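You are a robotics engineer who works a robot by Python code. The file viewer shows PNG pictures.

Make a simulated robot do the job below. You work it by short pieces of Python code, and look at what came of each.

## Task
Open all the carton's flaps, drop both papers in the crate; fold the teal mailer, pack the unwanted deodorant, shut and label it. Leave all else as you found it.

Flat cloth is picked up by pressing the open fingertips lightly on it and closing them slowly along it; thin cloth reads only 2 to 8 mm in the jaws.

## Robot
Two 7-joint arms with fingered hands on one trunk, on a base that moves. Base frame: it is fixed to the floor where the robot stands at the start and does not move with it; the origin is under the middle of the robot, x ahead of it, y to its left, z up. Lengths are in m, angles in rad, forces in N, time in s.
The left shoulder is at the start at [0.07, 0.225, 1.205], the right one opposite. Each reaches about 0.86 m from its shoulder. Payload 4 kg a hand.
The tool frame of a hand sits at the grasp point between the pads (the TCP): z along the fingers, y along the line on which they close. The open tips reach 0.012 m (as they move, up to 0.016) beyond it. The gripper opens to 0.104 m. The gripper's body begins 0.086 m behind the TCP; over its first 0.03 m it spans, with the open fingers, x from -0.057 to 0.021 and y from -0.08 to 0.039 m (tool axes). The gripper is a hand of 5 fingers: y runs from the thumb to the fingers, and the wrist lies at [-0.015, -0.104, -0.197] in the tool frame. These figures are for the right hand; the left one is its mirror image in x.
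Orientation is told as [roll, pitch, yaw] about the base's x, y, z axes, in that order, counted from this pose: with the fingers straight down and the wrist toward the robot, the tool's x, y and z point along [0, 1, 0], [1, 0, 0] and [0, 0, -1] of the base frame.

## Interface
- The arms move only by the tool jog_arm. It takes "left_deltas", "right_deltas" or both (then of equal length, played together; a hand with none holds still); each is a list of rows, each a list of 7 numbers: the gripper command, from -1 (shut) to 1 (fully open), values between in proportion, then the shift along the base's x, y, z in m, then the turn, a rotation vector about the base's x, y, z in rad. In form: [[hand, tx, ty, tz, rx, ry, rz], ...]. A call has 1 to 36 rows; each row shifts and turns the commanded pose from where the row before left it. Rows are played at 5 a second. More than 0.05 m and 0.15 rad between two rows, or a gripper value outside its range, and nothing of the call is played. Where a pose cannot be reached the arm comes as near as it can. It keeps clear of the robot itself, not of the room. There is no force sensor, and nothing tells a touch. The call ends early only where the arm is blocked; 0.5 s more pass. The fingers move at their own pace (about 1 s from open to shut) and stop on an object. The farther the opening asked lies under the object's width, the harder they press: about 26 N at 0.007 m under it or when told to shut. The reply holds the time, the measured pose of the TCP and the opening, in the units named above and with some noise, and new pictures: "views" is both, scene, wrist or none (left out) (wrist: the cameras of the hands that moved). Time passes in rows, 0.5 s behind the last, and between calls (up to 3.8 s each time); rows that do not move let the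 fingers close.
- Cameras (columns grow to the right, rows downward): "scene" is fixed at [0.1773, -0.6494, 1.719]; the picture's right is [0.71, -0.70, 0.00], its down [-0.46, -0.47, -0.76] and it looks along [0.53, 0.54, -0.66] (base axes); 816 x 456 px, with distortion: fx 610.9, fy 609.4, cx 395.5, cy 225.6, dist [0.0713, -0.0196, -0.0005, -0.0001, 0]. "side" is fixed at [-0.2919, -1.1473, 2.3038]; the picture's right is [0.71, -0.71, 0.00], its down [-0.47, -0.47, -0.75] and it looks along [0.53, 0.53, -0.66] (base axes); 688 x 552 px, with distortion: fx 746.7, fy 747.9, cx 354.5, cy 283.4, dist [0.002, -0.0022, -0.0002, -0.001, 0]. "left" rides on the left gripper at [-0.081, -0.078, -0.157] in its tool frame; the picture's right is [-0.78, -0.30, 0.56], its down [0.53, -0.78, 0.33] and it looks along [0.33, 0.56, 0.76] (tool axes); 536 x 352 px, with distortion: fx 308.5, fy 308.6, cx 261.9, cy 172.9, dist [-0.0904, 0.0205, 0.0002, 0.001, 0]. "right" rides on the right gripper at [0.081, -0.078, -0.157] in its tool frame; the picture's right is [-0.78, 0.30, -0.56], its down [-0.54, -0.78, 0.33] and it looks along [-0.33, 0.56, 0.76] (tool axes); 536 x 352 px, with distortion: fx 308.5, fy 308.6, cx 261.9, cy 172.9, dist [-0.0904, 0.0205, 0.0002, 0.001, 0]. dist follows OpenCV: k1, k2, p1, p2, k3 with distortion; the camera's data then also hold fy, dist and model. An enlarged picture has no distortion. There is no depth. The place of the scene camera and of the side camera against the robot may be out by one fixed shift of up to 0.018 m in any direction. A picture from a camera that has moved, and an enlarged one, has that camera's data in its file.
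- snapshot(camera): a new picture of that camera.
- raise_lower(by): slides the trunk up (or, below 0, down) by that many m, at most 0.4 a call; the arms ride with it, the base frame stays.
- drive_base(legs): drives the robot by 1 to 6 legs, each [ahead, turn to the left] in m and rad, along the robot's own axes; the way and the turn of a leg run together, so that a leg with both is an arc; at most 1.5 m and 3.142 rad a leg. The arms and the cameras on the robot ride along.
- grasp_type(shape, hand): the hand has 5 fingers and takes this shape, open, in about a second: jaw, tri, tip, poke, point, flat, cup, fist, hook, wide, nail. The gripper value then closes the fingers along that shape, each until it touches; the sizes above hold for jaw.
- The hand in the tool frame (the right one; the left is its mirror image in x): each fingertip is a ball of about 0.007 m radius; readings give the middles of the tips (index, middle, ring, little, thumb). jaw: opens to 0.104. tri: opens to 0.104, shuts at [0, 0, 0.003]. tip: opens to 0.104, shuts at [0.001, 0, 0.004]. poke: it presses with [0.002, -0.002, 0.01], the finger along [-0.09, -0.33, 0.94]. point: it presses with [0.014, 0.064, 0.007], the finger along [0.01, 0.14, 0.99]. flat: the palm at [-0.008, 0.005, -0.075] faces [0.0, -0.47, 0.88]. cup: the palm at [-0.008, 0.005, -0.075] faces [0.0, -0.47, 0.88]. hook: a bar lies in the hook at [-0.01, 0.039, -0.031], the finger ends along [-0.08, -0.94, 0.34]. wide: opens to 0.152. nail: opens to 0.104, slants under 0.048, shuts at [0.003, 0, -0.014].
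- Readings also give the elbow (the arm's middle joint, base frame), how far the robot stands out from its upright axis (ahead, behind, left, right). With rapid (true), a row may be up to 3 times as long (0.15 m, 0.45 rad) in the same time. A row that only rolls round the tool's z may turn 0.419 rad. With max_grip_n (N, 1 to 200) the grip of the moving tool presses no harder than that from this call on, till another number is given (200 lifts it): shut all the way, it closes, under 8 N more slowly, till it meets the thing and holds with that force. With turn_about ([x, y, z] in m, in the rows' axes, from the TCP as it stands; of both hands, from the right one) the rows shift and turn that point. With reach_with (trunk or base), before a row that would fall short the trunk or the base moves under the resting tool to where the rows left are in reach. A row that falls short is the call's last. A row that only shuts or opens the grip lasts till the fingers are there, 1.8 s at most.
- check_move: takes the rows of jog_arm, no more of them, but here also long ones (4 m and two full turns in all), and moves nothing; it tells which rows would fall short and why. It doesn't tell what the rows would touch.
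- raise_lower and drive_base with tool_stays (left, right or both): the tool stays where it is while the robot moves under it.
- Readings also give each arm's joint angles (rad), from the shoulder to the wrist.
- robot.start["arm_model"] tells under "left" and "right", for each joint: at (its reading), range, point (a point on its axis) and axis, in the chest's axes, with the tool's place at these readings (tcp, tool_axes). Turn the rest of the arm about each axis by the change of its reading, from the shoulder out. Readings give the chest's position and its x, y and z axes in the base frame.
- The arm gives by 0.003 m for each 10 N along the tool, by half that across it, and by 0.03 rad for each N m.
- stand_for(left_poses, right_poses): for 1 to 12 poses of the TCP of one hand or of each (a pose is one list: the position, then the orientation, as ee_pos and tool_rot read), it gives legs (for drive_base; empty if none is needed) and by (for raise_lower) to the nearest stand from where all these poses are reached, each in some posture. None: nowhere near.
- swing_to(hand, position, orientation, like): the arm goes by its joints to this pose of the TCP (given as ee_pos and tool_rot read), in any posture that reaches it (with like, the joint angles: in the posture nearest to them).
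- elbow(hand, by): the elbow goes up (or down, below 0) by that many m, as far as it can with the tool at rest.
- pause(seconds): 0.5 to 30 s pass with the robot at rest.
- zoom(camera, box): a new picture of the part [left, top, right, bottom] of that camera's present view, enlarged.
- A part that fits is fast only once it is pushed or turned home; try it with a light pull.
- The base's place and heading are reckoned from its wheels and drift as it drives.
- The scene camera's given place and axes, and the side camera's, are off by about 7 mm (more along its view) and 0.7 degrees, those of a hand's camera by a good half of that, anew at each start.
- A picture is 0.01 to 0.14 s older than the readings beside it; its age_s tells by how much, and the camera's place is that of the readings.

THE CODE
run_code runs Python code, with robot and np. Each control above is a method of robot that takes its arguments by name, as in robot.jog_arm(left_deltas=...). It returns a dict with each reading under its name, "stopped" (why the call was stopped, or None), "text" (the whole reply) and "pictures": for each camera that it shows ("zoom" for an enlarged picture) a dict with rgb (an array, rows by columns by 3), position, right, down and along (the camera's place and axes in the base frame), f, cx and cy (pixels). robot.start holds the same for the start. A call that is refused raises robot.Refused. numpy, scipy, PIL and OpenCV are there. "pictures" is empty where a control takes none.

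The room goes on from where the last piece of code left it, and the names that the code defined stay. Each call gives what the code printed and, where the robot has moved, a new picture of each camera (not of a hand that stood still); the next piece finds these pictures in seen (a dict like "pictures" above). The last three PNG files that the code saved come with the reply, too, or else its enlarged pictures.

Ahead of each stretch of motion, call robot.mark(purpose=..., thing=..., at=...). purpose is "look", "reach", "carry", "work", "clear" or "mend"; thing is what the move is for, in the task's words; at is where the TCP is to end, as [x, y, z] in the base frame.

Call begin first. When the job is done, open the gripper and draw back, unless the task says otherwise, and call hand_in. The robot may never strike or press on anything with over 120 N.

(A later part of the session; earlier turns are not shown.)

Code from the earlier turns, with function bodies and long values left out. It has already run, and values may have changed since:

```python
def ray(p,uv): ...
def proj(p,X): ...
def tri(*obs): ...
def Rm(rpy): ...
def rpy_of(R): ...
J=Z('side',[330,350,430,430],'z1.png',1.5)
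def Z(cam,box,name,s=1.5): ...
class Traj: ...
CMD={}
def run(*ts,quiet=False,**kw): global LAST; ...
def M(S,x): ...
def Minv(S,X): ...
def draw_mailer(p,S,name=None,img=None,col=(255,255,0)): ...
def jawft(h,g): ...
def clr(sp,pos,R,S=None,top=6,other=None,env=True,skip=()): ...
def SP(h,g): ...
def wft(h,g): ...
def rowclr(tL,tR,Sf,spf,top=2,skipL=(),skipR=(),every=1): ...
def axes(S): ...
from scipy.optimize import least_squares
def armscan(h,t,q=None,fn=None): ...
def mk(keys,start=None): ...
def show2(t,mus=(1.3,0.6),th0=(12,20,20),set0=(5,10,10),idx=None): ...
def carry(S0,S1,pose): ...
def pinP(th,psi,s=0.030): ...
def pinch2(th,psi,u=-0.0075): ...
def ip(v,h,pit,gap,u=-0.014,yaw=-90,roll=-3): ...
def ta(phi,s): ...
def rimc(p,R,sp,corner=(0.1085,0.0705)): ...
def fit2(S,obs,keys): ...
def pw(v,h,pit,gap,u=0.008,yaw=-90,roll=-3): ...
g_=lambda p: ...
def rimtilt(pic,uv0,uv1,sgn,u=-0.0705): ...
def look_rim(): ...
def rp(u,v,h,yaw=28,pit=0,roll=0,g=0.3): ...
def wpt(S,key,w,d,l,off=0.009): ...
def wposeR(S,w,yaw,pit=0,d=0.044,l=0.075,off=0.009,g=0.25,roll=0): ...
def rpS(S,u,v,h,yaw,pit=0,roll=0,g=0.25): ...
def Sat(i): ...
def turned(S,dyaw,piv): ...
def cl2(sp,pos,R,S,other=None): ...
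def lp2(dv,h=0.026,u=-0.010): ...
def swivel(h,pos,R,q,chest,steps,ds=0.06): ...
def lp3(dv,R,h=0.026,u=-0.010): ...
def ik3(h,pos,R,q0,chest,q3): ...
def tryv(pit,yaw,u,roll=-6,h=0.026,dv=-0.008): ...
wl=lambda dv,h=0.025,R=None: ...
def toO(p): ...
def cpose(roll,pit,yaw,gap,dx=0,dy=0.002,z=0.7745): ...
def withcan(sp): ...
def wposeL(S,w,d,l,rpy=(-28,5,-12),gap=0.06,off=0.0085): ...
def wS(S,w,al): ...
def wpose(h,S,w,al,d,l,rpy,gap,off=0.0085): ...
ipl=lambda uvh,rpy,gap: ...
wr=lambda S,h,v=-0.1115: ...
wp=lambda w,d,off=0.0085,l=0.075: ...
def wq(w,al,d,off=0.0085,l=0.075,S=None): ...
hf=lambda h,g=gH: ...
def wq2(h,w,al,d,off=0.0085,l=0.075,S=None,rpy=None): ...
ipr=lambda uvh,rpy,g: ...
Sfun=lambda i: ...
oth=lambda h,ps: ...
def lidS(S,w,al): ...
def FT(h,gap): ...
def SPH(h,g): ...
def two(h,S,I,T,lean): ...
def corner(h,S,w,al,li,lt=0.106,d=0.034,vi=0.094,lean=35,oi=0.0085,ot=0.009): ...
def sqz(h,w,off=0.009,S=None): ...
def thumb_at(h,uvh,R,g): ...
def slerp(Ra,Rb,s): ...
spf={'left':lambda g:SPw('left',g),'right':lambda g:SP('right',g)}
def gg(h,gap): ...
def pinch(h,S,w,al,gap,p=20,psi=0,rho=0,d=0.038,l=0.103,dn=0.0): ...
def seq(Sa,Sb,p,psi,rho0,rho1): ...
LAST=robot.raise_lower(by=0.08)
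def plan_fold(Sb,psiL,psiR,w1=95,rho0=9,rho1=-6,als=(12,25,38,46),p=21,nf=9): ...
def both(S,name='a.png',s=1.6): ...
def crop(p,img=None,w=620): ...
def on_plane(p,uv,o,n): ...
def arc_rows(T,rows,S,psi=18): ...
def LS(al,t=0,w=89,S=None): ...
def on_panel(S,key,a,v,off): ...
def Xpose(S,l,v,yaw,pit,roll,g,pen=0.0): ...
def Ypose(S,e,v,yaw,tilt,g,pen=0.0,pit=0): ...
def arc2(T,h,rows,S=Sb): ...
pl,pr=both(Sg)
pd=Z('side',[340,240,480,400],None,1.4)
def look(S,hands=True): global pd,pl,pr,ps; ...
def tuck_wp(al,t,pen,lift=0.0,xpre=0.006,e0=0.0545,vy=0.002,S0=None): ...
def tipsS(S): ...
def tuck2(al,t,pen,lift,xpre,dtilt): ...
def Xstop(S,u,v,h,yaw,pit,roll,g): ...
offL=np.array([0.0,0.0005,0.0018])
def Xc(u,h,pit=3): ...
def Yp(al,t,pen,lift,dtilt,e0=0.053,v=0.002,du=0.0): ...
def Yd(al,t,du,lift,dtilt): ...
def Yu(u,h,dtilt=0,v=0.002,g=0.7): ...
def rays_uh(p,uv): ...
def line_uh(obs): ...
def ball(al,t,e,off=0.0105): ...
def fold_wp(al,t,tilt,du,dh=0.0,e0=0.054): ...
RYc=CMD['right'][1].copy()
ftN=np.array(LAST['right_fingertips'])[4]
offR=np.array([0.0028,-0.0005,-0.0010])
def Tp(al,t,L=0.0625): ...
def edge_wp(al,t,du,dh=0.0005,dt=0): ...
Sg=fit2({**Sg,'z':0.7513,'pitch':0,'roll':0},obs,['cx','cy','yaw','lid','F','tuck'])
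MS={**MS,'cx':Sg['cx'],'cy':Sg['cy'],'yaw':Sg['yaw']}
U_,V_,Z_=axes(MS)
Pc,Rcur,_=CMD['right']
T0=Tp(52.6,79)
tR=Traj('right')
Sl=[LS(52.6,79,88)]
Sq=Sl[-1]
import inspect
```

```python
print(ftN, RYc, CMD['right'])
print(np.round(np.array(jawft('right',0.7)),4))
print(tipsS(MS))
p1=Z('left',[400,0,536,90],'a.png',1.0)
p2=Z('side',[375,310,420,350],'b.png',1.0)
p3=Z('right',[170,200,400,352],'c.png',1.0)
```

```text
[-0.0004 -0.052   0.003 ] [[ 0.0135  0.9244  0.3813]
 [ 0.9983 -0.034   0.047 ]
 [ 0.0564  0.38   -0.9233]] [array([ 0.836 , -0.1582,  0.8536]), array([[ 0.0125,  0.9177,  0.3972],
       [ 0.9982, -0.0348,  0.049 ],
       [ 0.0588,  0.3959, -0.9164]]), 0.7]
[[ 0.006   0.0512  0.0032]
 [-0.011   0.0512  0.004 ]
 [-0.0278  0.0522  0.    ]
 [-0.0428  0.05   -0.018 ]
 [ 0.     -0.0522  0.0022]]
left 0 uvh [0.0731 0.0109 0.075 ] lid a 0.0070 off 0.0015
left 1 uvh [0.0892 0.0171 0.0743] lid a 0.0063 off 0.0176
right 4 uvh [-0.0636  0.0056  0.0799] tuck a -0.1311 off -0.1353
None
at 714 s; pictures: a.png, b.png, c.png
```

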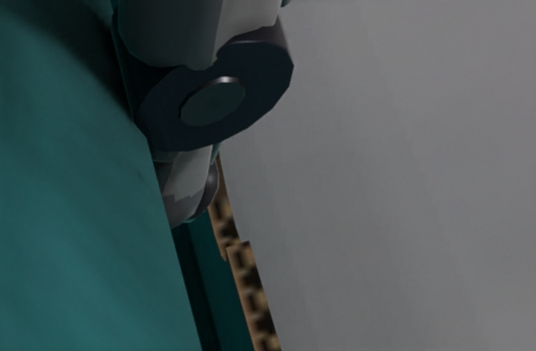

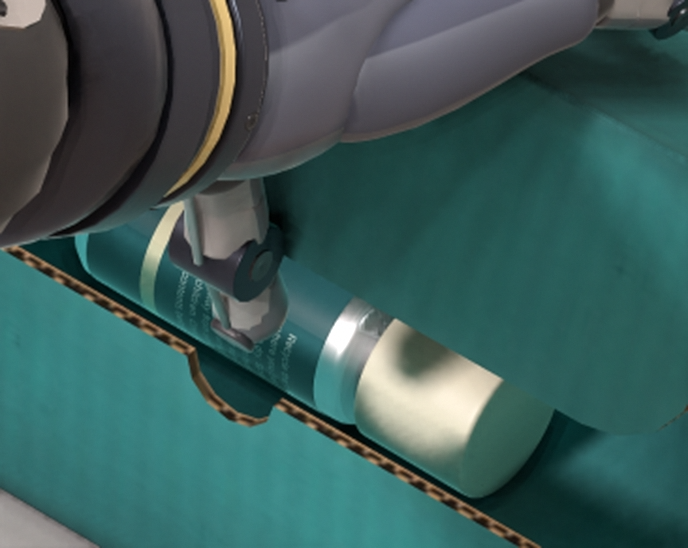

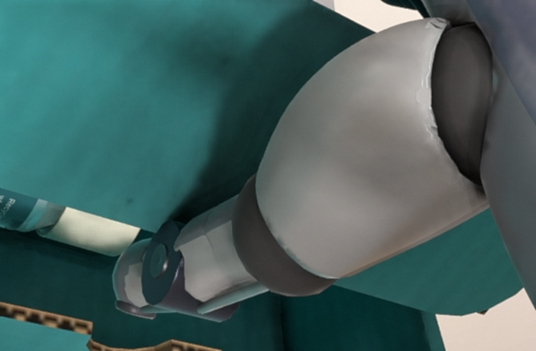

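```python
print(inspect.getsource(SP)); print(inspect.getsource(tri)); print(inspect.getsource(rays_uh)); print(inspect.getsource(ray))
J=tri([(p1,(213,103)),(p3,(160,262))]) if True else None
print(J)
```

```text
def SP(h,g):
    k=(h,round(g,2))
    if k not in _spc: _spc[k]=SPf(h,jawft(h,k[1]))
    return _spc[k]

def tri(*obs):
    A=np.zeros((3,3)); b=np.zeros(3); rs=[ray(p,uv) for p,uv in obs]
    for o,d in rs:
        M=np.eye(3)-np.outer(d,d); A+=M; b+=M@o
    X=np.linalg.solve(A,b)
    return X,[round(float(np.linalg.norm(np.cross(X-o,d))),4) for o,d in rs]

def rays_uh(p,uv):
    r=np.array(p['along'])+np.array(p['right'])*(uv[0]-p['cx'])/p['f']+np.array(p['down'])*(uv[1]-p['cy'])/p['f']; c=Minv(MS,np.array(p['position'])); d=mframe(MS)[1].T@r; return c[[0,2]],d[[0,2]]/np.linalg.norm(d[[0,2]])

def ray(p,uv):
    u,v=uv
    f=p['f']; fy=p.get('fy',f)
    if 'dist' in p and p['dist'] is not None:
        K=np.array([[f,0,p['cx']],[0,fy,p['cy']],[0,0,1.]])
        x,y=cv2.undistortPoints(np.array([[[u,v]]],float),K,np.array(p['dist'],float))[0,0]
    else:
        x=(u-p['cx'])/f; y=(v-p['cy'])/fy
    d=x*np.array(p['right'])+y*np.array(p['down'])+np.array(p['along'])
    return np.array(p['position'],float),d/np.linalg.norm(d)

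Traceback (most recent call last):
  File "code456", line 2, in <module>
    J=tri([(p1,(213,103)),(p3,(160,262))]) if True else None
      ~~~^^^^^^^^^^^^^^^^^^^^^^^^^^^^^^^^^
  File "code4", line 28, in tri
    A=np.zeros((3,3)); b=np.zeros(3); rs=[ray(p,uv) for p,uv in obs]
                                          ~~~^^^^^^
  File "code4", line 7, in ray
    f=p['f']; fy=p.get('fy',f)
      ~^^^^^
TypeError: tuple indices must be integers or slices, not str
at 714 s; pictures: none, as the robot has not moved
```

```python
J,e=tri((p1,(213,103)),(p3,(160,262))); print('left hub',np.round(Minv(MS,J),4),e)
Pm=np.array(LAST['right_ee_pos']); Rmm=Rm(LAST['right_tool_rot']); print('tool',np.round(Rmm.T@(J-Pm),4))
from PIL import Image, ImageDraw
def sideview(cases,name='a.png',rays=()):
    sc=3000; W,H=900,800
    ims=[]
    for (al,t,p,R,g) in cases:
        im=Image.new('RGB',(W,H),'white'); d=ImageDraw.Draw(im)
        f=lambda u,h:((u+0.18)*sc,H-20-h*sc)
        for k in range(-18,12): d.line([f(k*0.01,0),f(k*0.01,0.26)],fill=(235,235,235) if k%5 else (200,200,200))
        for k in range(0,26): d.line([f(-0.18,k*0.01),f(0.12,k*0.01)],fill=(235,235,235) if k%5 else (200,200,200))
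        a=np.radians(al); E=(0.0716-0.143*np.sin(a),0.068+0.143*np.cos(a)); T=Tp(al,t)
        d.line([f(-0.074,0.0684),f(-0.074,0),f(0.074,0),f(0.0716,0.068),f(*E),f(*T)],fill=(0,120,110),width=8)
        C_,r_,n_=spf['right'](g); Wd=p+C_@R.T
        for c,r,n in zip(Wd,r_,n_):
            x=Minv(MS,c); u,h=x[0],x[2]; d.ellipse([f(u-r,h+r),f(u+r,h-r)],outline=(200,0,0) if 'th' in str(n) else (0,0,200))
        for c,dd in rays: d.line([f(*c),f(*(c+dd*2))],fill=(255,150,0))
        d.text((10,10),'al %.1f t %.1f'%(al,t),fill='black'); ims.append(np.array(im))
    Image.fromarray(np.hstack(ims)).save(name)
sideview([(52.6,107,Pm,Rmm,0.7)])
```

```text
left hub [-0.0719  0.0129  0.1004] [0.0008, 0.0008]
tool [ 0.0068 -0.0524 -0.0194]
at 714 s; pictures: a.png
```

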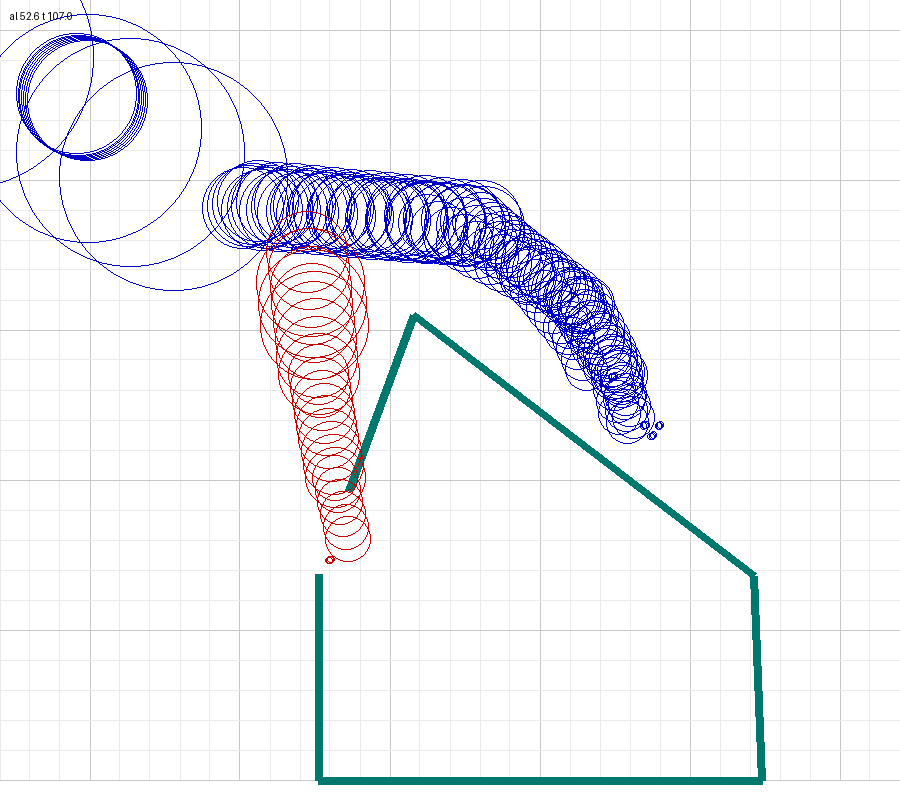

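```python
def Yt(u,h,tau,v=0.004,g=0.7): return Yu(u,h,tau-22.4,v,g)   # tau: tilt back in deg
print('cmd ball',np.round(Minv(MS,CMD['right'][0]-offR+CMD['right'][1]@ftN),4))
ftL=np.array(wft('left',0.9)); print('cmd L idx',np.round(Minv(MS,CMD['left'][0]-offL+CMD['left'][1]@ftL[0]),4), rpy_of(CMD['left'][1]))
def XS(u,h,pit,v=0.014):
    w=Xstop(MS,u,v,h,-68,pit,0,0.9); return (w[0]+offL,w[1],w[2])
tR=Traj('right'); 
tR.via([Yt(-0.078,0.087,23),Yt(-0.096,0.100,22),Yt(-0.113,0.120,19),Yt(-0.121,0.141,12),Yt(-0.115,0.157,3),Yt(-0.101,0.161,-4)],v=0.05,w=0.3)
tL=Traj('left'); p0,R0_,g0=CMD['left']
tL.via([(p0+U_*0.0035,R0_,g0)],n=5); tL.hold(2)
tL.via([XS(0.082,0.080,4),XS(0.087,0.070,6),XS(0.0845,0.055,8)],n=8)
print(len(tR),len(tL))
Sf=lambda i: LS(52.6,max(53,107-i*8),88)
rowclr(tL,tR,Sf,spf,top=3,every=2)
print(armscan('left',tL)); print(armscan('right',tR))
print(robot.check_move(left_deltas=tL.rows())['text'][:400]); print(robot.check_move(right_deltas=tR.rows())['text'][:400])
```

```text
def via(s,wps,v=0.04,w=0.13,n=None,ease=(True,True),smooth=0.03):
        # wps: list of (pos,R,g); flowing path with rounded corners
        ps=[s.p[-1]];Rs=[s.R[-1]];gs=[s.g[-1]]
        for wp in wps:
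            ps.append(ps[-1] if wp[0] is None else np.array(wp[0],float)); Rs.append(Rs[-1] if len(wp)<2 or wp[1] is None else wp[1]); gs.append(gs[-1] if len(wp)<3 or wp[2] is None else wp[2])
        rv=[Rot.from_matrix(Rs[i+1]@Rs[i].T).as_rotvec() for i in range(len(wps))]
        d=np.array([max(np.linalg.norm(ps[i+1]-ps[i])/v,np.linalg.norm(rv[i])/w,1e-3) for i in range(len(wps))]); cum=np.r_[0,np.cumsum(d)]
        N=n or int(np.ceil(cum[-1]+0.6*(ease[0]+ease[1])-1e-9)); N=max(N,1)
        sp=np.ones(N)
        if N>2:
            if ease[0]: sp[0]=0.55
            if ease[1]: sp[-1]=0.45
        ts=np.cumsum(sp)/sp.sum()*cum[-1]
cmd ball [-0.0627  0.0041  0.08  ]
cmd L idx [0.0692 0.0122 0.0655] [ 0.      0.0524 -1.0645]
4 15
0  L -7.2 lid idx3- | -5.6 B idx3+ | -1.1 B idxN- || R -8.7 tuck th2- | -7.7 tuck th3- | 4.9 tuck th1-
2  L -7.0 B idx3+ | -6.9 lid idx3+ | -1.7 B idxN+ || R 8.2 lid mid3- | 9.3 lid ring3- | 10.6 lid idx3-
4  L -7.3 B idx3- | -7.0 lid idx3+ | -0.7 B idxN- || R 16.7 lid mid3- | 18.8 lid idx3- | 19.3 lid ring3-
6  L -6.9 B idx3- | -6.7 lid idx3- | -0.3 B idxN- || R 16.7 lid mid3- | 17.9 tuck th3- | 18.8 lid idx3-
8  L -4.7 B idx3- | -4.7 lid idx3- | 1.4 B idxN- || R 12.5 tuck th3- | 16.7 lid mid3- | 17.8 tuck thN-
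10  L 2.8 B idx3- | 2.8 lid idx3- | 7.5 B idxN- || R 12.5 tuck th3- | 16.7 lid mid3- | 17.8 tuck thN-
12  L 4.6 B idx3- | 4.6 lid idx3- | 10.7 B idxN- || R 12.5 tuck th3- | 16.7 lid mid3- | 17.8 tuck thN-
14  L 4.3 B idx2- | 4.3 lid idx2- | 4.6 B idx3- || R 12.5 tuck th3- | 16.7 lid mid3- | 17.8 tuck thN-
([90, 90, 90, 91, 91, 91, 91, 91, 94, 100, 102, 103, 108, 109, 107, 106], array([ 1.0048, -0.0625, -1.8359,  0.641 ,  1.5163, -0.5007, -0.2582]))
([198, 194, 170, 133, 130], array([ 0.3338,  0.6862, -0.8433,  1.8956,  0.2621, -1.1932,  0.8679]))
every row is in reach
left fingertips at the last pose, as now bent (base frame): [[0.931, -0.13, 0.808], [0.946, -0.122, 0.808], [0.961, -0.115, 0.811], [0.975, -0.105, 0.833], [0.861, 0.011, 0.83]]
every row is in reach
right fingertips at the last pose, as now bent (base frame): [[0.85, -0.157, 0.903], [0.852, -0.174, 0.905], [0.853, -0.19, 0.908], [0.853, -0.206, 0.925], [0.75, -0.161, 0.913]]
at 714 s; pictures: scene, side
```

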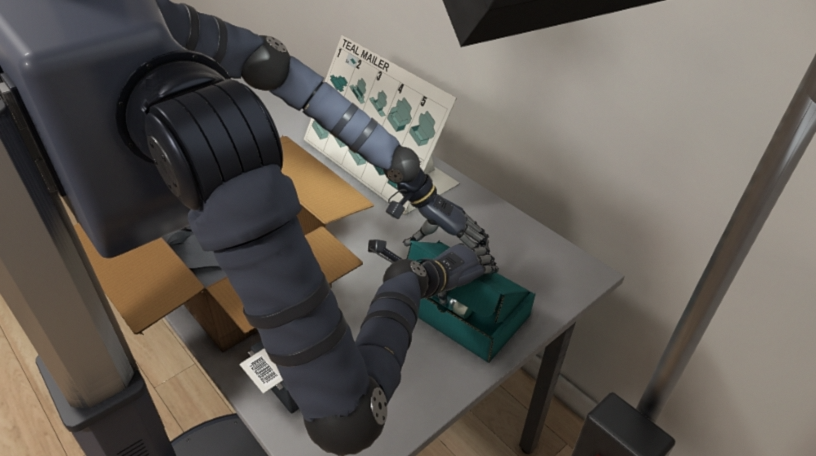

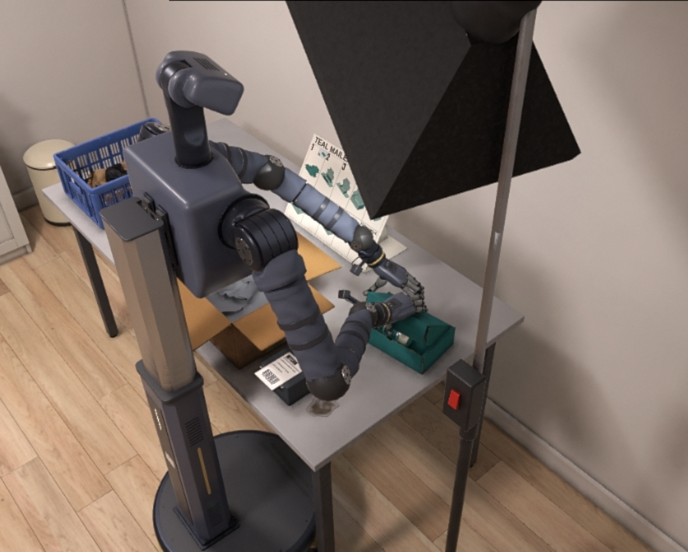

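```python
tR=Traj('right'); 
tR.via([Yt(-0.078,0.087,23),Yt(-0.096,0.100,22),Yt(-0.113,0.120,19),Yt(-0.121,0.141,12),Yt(-0.116,0.157,3),Yt(-0.103,0.163,-4)],v=0.010,w=0.08,smooth=0.006)
tL=Traj('left'); p0,R0_,g0=CMD['left']
tL.via([(p0+U_*0.0035,R0_,g0)],n=4); tL.hold(1)
tL.via([XS(0.075,0.078,3),XS(0.085,0.078,4),XS(0.0875,0.068,6),XS(0.0845,0.055,8)],n=len(tR)-5,smooth=0.004,v=0.006)
print(len(tR),len(tL))
rowclr(tL,tR,lambda i: LS(52.6,max(53,107-i*8),88),spf,top=2,every=2)
robot.mark(purpose='mend',thing='tuck flap of the teal mailer: re-seat the thumb on its face',at=[float(x) for x in tR.p[-1]])
run(tL,tR,views='none')
look(LS(52.6,53,88)); tipsS(LS(52.6,53,88))
```

```text
13 13
0  L -7.2 lid idx3- | -5.6 B idx3+ || R -8.7 tuck th2- | -7.7 tuck th3-
2  L -7.4 B idx3+ | -7.1 lid idx3+ || R -10.7 tuck th2- | -8.2 tuck th3-
4  L -6.9 B idx3- | -6.7 lid idx3- || R -8.3 tuck th2- | -5.8 tuck th3-
6  L -5.0 B idx3- | -5.0 lid idx3- || R -3.5 tuck th2- | -1.0 tuck th3-
8  L 4.7 lid idx3- | 4.9 B idx3- || R 5.6 tuck th3- | 8.1 lid mid3-
10  L 8.2 B idx3- | 8.2 lid idx3- || R 10.1 tuck th3- | 12.7 lid mid3-
12  L 4.5 B idx2- | 4.5 lid idx2- || R 14.3 tuck th3- | 16.4 lid mid3-
TEXT: ["left joints allow a turn about the tool's z of: [0.0, 0.0]", "right joints allow a turn about the tool's z of: [1.571, -3.84]"]
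t 717.6 stopped None chest [0.3452, 0.0575, 1.3737] base [0.3462, 0.0576, -0.084]
  left wide pos [0.8971, -0.0569, 0.8091] rpy [  0.2   7.8 -61.7] gap 0.1432 err mm [-1.6 -0.6  0.2] deg [-0.1 -0.3 -0.4]
    q [0.976, -0.059, -1.763, 0.639, 1.442, -0.518, -0.265] elbow [0.7028, 0.216, 1.1858]
  right jaw pos [0.7981, -0.1604, 0.9141] rpy [-0.3  3.4 -1.6] gap 0.0889 err mm [-3.4  1.9  1.3] deg [ 0.1 -0.4 -0.1]
    q [0.305, 0.684, -0.819, 1.916, 0.246, -1.199, 0.862] elbow [0.4721, -0.3765, 1.1246]
left [[-0.4, 0.4, -1.2], [0.1, 0.7, -2.1], [0.5, 0.1, -0.6], [-0.4, 0.5, -2.1], [-0.5, 0.5, -0.7]]
right [[0.5, -1.2, 0.6], [-0.5, 0.4, -0.2], [0.3, 0.9, 0.9], [-1.1, 2.0, 1.3], [0.2, 0.4, 0.7]]
left 0 uvh [0.0822 0.0133 0.0583] lid a -0.0143 off -0.0012
left 1 uvh [0.0984 0.0192 0.0575] lid a -0.0276 off 0.0080
right 4 uvh [-0.1031  0.0062  0.163 ] tuck a 0.0567 off 0.0243
at 718 s; pictures: scene, right, left, side, b.png, c.png, a.png
```

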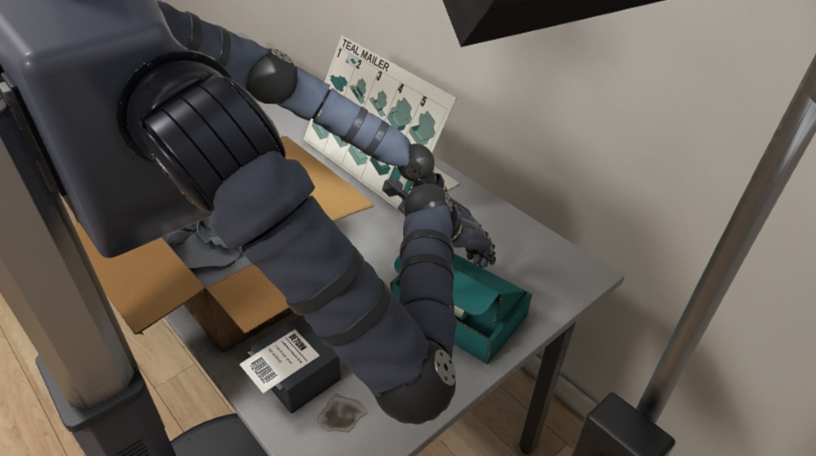

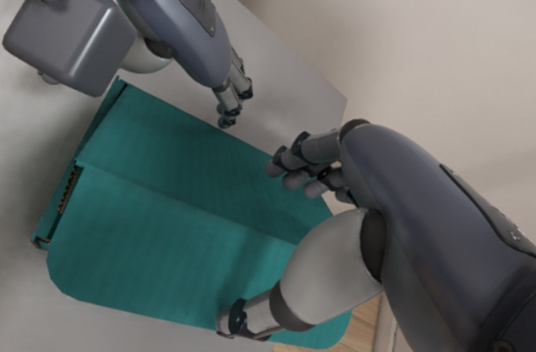

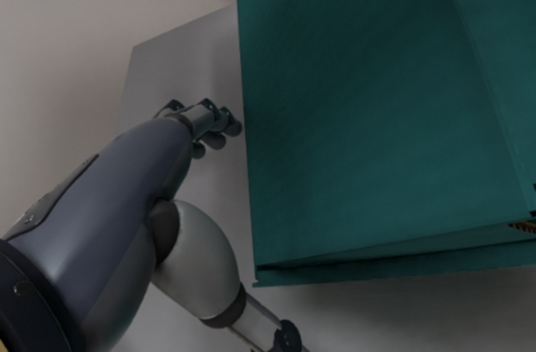

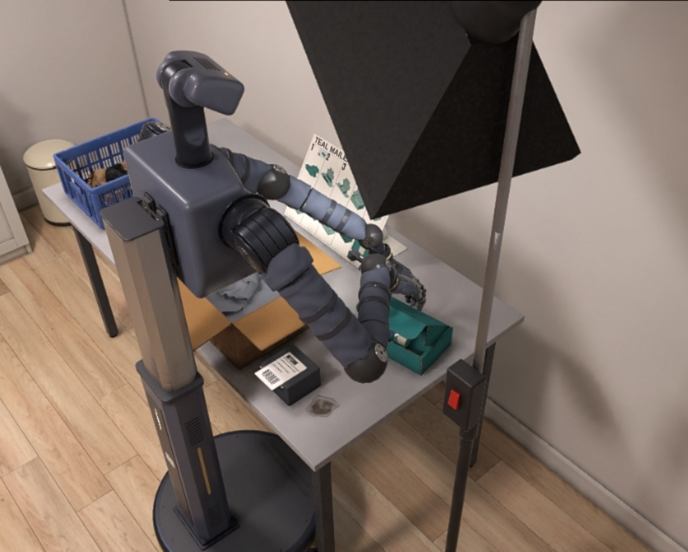

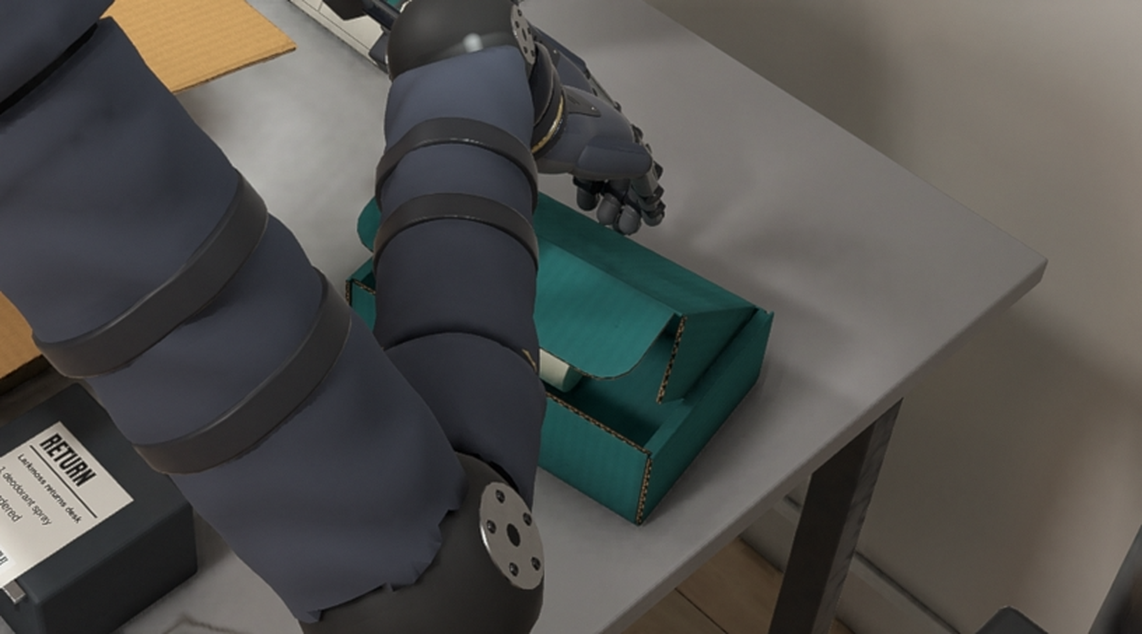

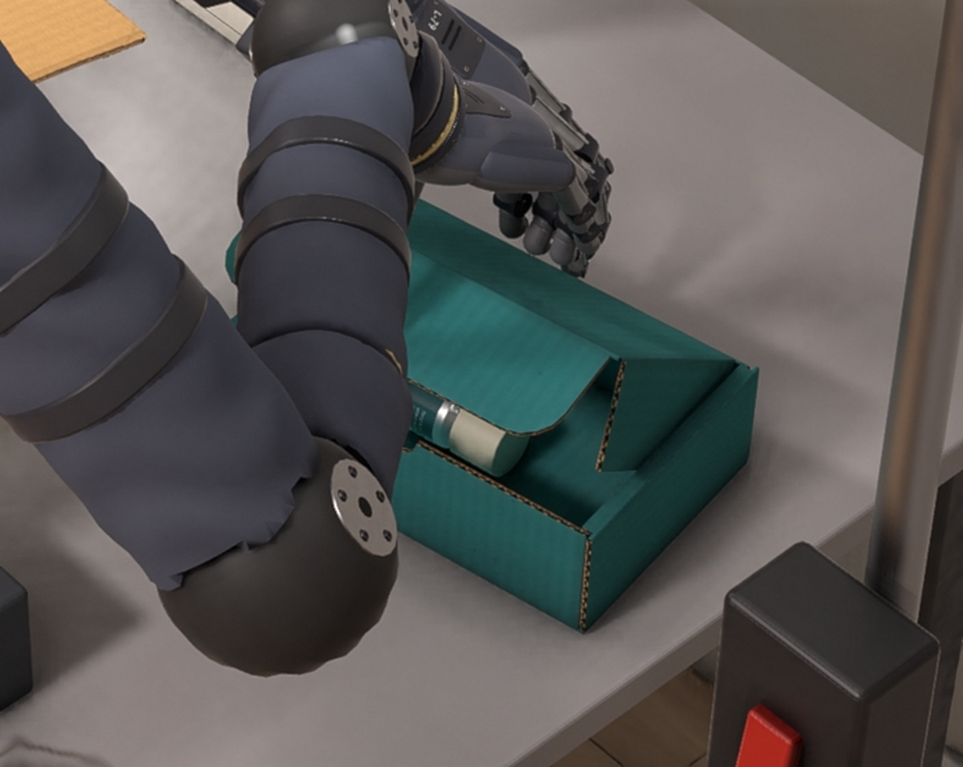

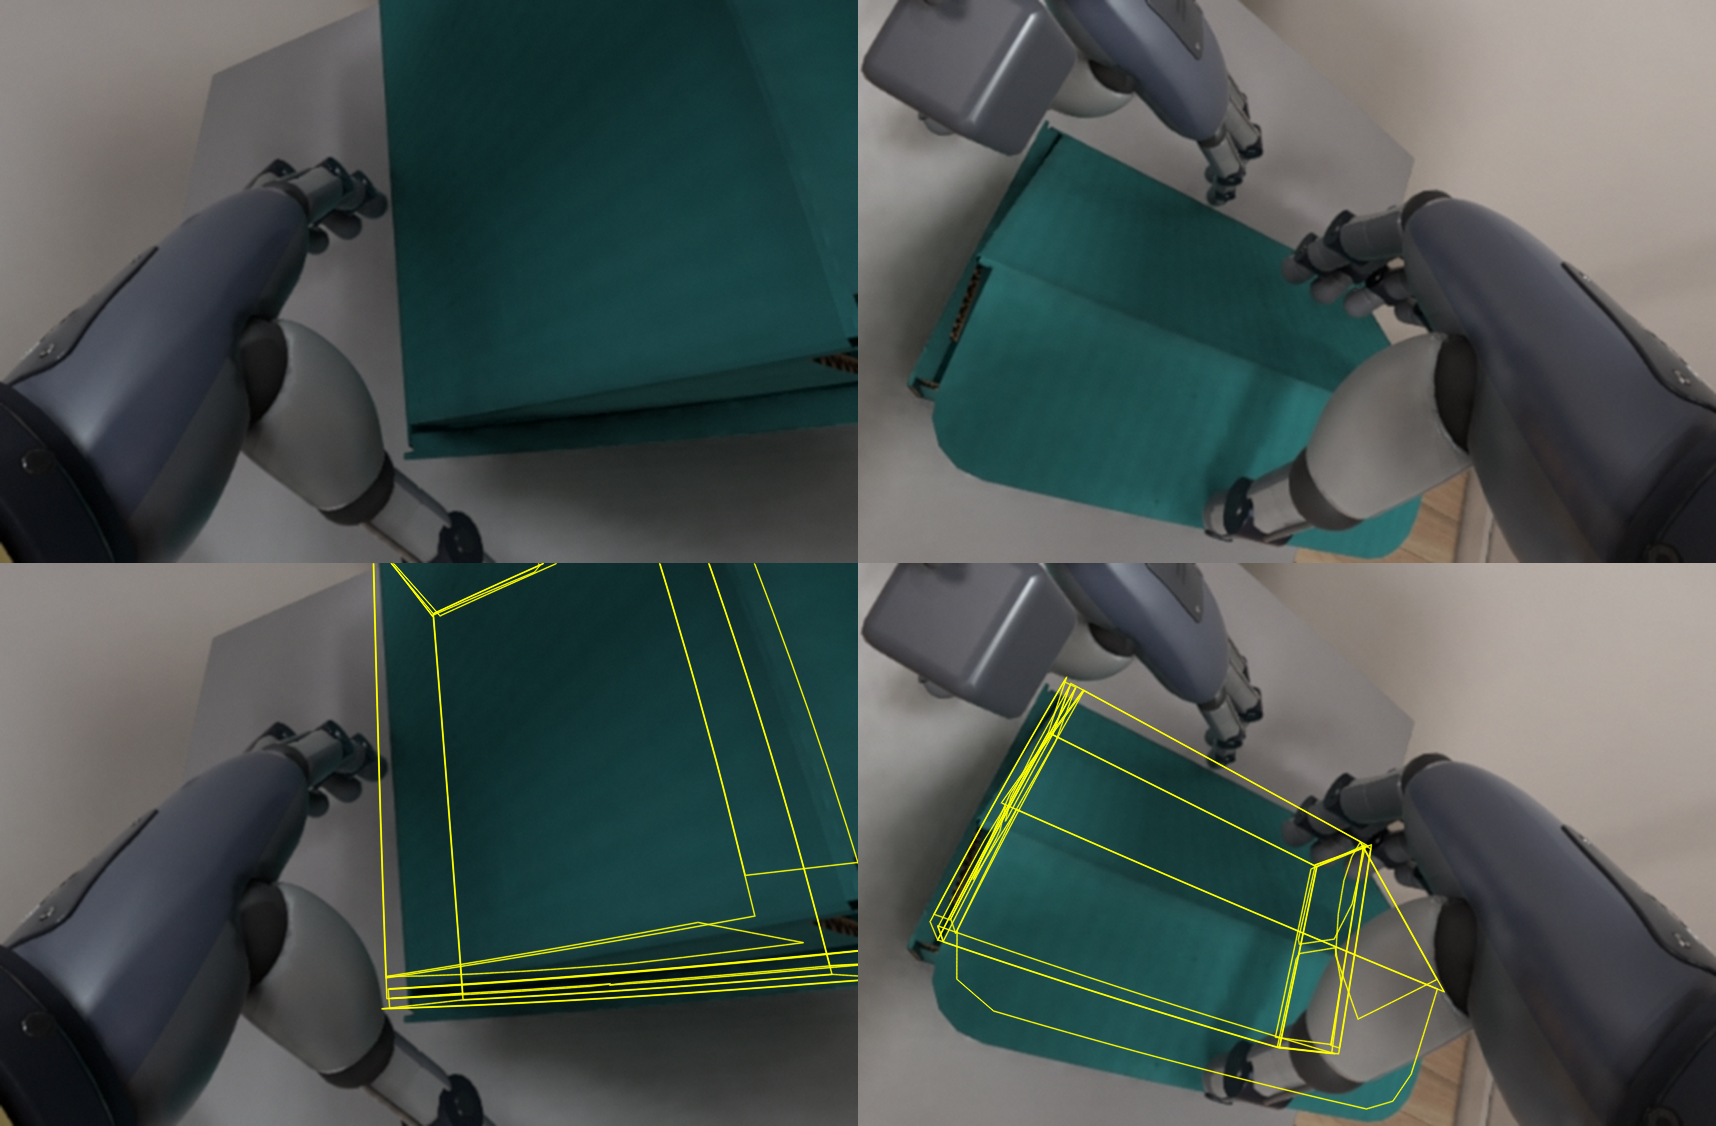

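```python
def PP(S,k,a,b):
    if k=='uvh': return M(S,a)
    return on_panel(S,k,a,b,0.0015)
def fit3(obs,x0,free=(0,1,2,3,4),wts=None):
    x0=np.array(x0,float)
    def mk(x):
        y=x0.copy(); y[list(free)]=x; return LS(y[3],y[4],88,{**MS,'cx':y[0],'cy':y[1],'yaw':y[2]}),y
    def res(x):
        T,_=mk(x); return np.concatenate([(np.array(proj(p,PP(T,k,a,b))).ravel()[:2]-np.array(uv))*(1 if wts is None else wts[i]) for i,(p,uv,k,a,b) in enumerate(obs)])
    r=least_squares(res,x0[list(free)],x_scale=np.array([.001,.001,1,1,1])[list(free)]); T,y=mk(r.x); print(np.round(y,4),np.round(r.fun).astype(int).tolist()); return T,y
x0=[MS['cx'],MS['cy'],MS['yaw'],52.6,55]
oR=[(pr,(1047-858,124),'uvh',[0.074,0.117,0.0695],0),(pr,(908-858,385),'uvh',[-0.074,0.117,0.0695],0),(pr,(981-858,260),'lid',0.143,0.105),(pr,(934-858,415),'tuck',0.042,0.1),(pr,(938-858,446),'tuck',0.056,0.094),(pr,(958-858,468),'tuck',0.062,0.08),(pr,(1385-858,557),'tuck',0.062,-0.08)]
oL=[(pl,(405,456),'uvh',[0.074,0.117,0.0695],0),(pl,(411,431),'lid',0.0,0.105),(pl,(845,347),'lid',0.143,0.105)]
oD=[(pd,(583,632),'uvh',[-0.074,-0.117,0.0],0),(pd,(587,535),'uvh',[-0.074,-0.117,0.0695],0),(pd,(758,367),'uvh',[0.074,-0.117,0.0695],0),(pd,(622,359),'lid',0.143,-0.105),(pd,(530,436),'tuck',0.062,-0.08),(pd,(556,427),'tuck',0.056,-0.094),(pd,(575,403),'tuck',0.042,-0.1)]
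T1,y1=fit3(oR,x0); T2,y2=fit3(oR+oL,x0); T3,y3=fit3(oD,x0); T4,y4=fit3(oR+oL+oD,x0)
Image.fromarray(np.vstack([np.hstack([draw_mailer(pl,T4),draw_mailer(pr,T4)])])).save('a.png'); Image.fromarray(draw_mailer(pd,T4)).save('b.png')
```

```text
[ 0.8397 -0.1496  8.5737 51.1005 50.5644] [-4, -2, -1, -1, -3, -4, -1, -17, -4, 5, 18, 15, -9, 4]
[ 0.84   -0.1513  7.9977 51.2348 49.7111] [1, -2, 3, -3, 3, -4, 3, -19, 0, 3, 21, 14, -8, 7, 2, 4, -2, -6, 5, 7]
[ 0.8441 -0.1494  6.5103 48.1997 90.9651] [-3, -2, 0, -1, 1, 1, 4, -19, -3, -2, -1, 9, 3, 13]
[ 0.841  -0.151   8.7857 50.9628 51.755 ] [-1, -2, 5, -1, 4, -5, 7, -19, 5, 2, 26, 12, -7, 0, 4, 8, -1, -2, 5, 4, 5, 0, 8, 2, 0, -2, 4, -5, -22, -11, -17, 1, -9, 10]
at 718 s; pictures: a.png, b.png
```

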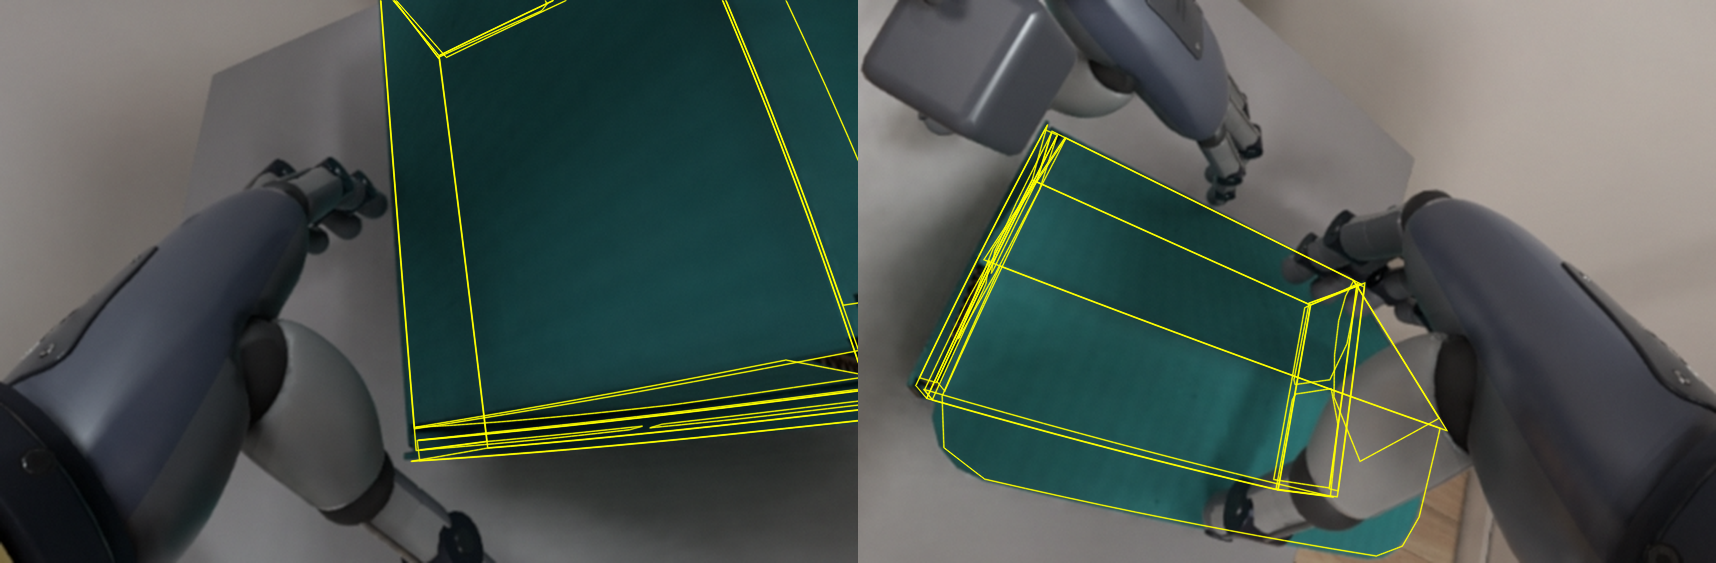

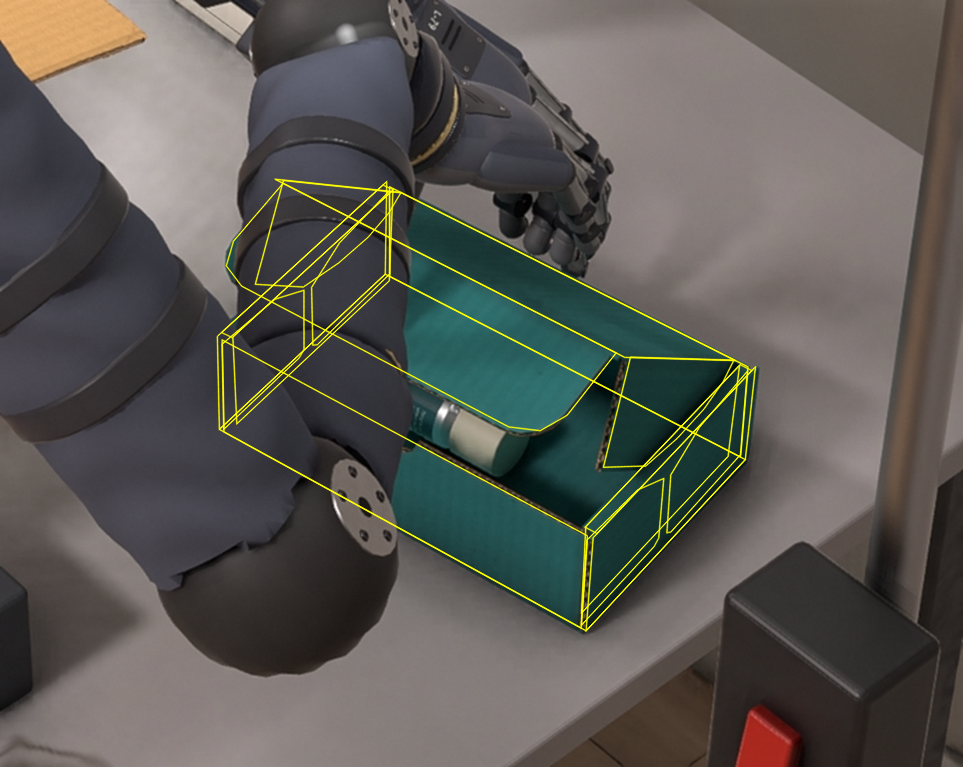

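```python
MS={**MS,'cx':0.8405,'cy':-0.151,'yaw':8.3}; U_,V_,Z_=axes(MS)
def Yf(al,t,e,tau,pen,v=0.003,g=0.7):
    b=ball(al,t,e,0.0105-pen); return Yt(b[0],b[1],tau,v,g)
def XS(u,h,pit,v=0.009,yaw=-69.7):
    w=Xstop(MS,u,v,h,yaw,pit,0,0.9); return (w[0]+offL,w[1],w[2])
tipsS(MS)
tL=Traj('left'); tL.via([XS(0.083,0.053,8)],n=3)
tR=Traj('right'); tR.via([Yf(51.2,52,0.0535,-7,0.0)],n=3)
ts=[60,70,80,90,102]; es=[0.0527,0.0515,0.0503,0.049,0.0475]; taus=[-6,-3.5,-1,1.5,4]
tR.via([Yf(51.2+0.03*(t-52),t,e,ta,0.0075*(t-52)/52) for t,e,ta in zip(ts,es,taus)],n=11,v=0.005,smooth=0.003,ease=(False,True))
rowclr(tL,tR,lambda i: LS(51.2+max(0,i-3)*0.14,min(102,52+max(0,i-3)*4.7),88),spf,top=3,every=2)
print(armscan('left',tL)[0]); print(armscan('right',tR)[0])
print([np.round(Minv(MS,p-offR+R@ftN)[[0,2]],4).tolist() for p,R in zip(tR.p,tR.R)][::2])
```

```text
left 0 uvh [0.0911 0.0076 0.0583] lid a -0.0096 off 0.0195
left 1 uvh [0.1074 0.013  0.0575] lid a -0.0104 off 0.0358
right 4 uvh [-0.0944  0.0059  0.163 ] tuck a -0.0480 off -0.1660
0  L 10.8 B idx2- | 10.8 lid idx2- | 12.5 B idx3- || R 8.5 tuck th3- | 13.4 tuck thN- | 19.4 lid mid3-
2  L 2.7 B idx2- | 2.7 lid idx2- | 4.4 B idx3- || R 2.9 tuck th3- | 8.1 tuck thN- | 11.7 lid mid3-
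4  L 0.3 B idx2- | 0.3 lid idx2- | 2.1 B idx3- || R 0.9 tuck th3- | 6.9 tuck thN- | 7.4 lid mid3-
6  L 0.3 B idx2- | 0.3 lid idx2- | 2.1 B idx3- || R -0.6 tuck th3- | 4.6 lid mid3- | 6.6 tuck thN-
8  L 0.3 B idx2- | 0.3 lid idx2- | 2.1 B idx3- || R -2.6 tuck th3- | 4.1 lid mid3- | 5.7 tuck thN-
10  L 0.3 B idx2- | 0.3 lid idx2- | 2.1 B idx3- || R -4.8 tuck th3- | 3.7 tuck th2- | 4.6 tuck thN-
12  L 0.3 B idx2- | 0.3 lid idx2- | 2.1 B idx3- || R -6.8 tuck th3- | -0.8 tuck th2- | 3.6 tuck thN-
14  L 0.3 B idx2- | 0.3 lid idx2- | 2.1 B idx3- || R -7.5 tuck th3- | -3.7 tuck th2- | 2.9 lid th2+
[106, 104, 102, 101]
[133, 134, 135, 136, 137, 139, 140, 142, 143, 145, 147, 149, 151, 153, 153]
[[-0.0944, 0.163], [-0.0943, 0.1572], [-0.0934, 0.1508], [-0.0905, 0.141], [-0.0857, 0.1315], [-0.0792, 0.1233], [-0.0714, 0.117], [-0.0654, 0.1131]]
at 718 s; pictures: none, as the robot has not moved
```

```python
robot.mark(purpose='work',thing='tuck flap of the teal mailer: fold it down',at=[float(x) for x in tR.p[-1]])
run(tL,tR,views='none')
look(LS(52.7,102,88)); tipsS(LS(52.7,102,88))
```

```text
TEXT: ["left joints allow a turn about the tool's z of: [0.0, 0.0]", "right joints allow a turn about the tool's z of: [2.094, -0.873]"]
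t 720.8 stopped None chest [0.3452, 0.0574, 1.3733] base [0.3462, 0.0576, -0.084]
  left wide pos [0.8887, -0.0582, 0.8076] rpy [  0.2   7.6 -61.3] gap 0.1447 err mm [ 0.3 -1.1  0.7] deg [-0.2 -0.4  0.1]
    q [0.944, -0.031, -1.689, 0.7, 1.297, -0.541, -0.19] elbow [0.6929, 0.2221, 1.1785]
  right jaw pos [0.8275, -0.1574, 0.8717] rpy [ 0.4 -4.  -1.2] gap 0.0881 err mm [-2.3  1.4  1.5] deg [0.2 0.3 0.2]
    q [0.257, 0.618, -0.827, 1.752, 0.065, -0.965, 0.908] elbow [0.4665, -0.3574, 1.1073]
left [[0.5, 0.4, -0.7], [0.1, 0.7, -2.1], [0.5, 0.1, -0.6], [-0.4, 0.5, -2.1], [1.4, 0.3, 0.5]]
right [[0.5, -1.2, 0.6], [-0.5, 0.4, -0.2], [0.3, 0.9, 0.9], [-1.1, 2.0, 1.3], [0.1, -1.4, 0.8]]
left 0 uvh [0.0839 0.0081 0.0566] lid a -0.0167 off -0.0016
left 1 uvh [0.0994 0.0132 0.0563] lid a -0.0292 off 0.0075
right 4 uvh [-0.0663  0.0045  0.1137] tuck a 0.0473 off 0.0044
at 721 s; pictures: scene, right, left, side, b.png, c.png, a.png
```

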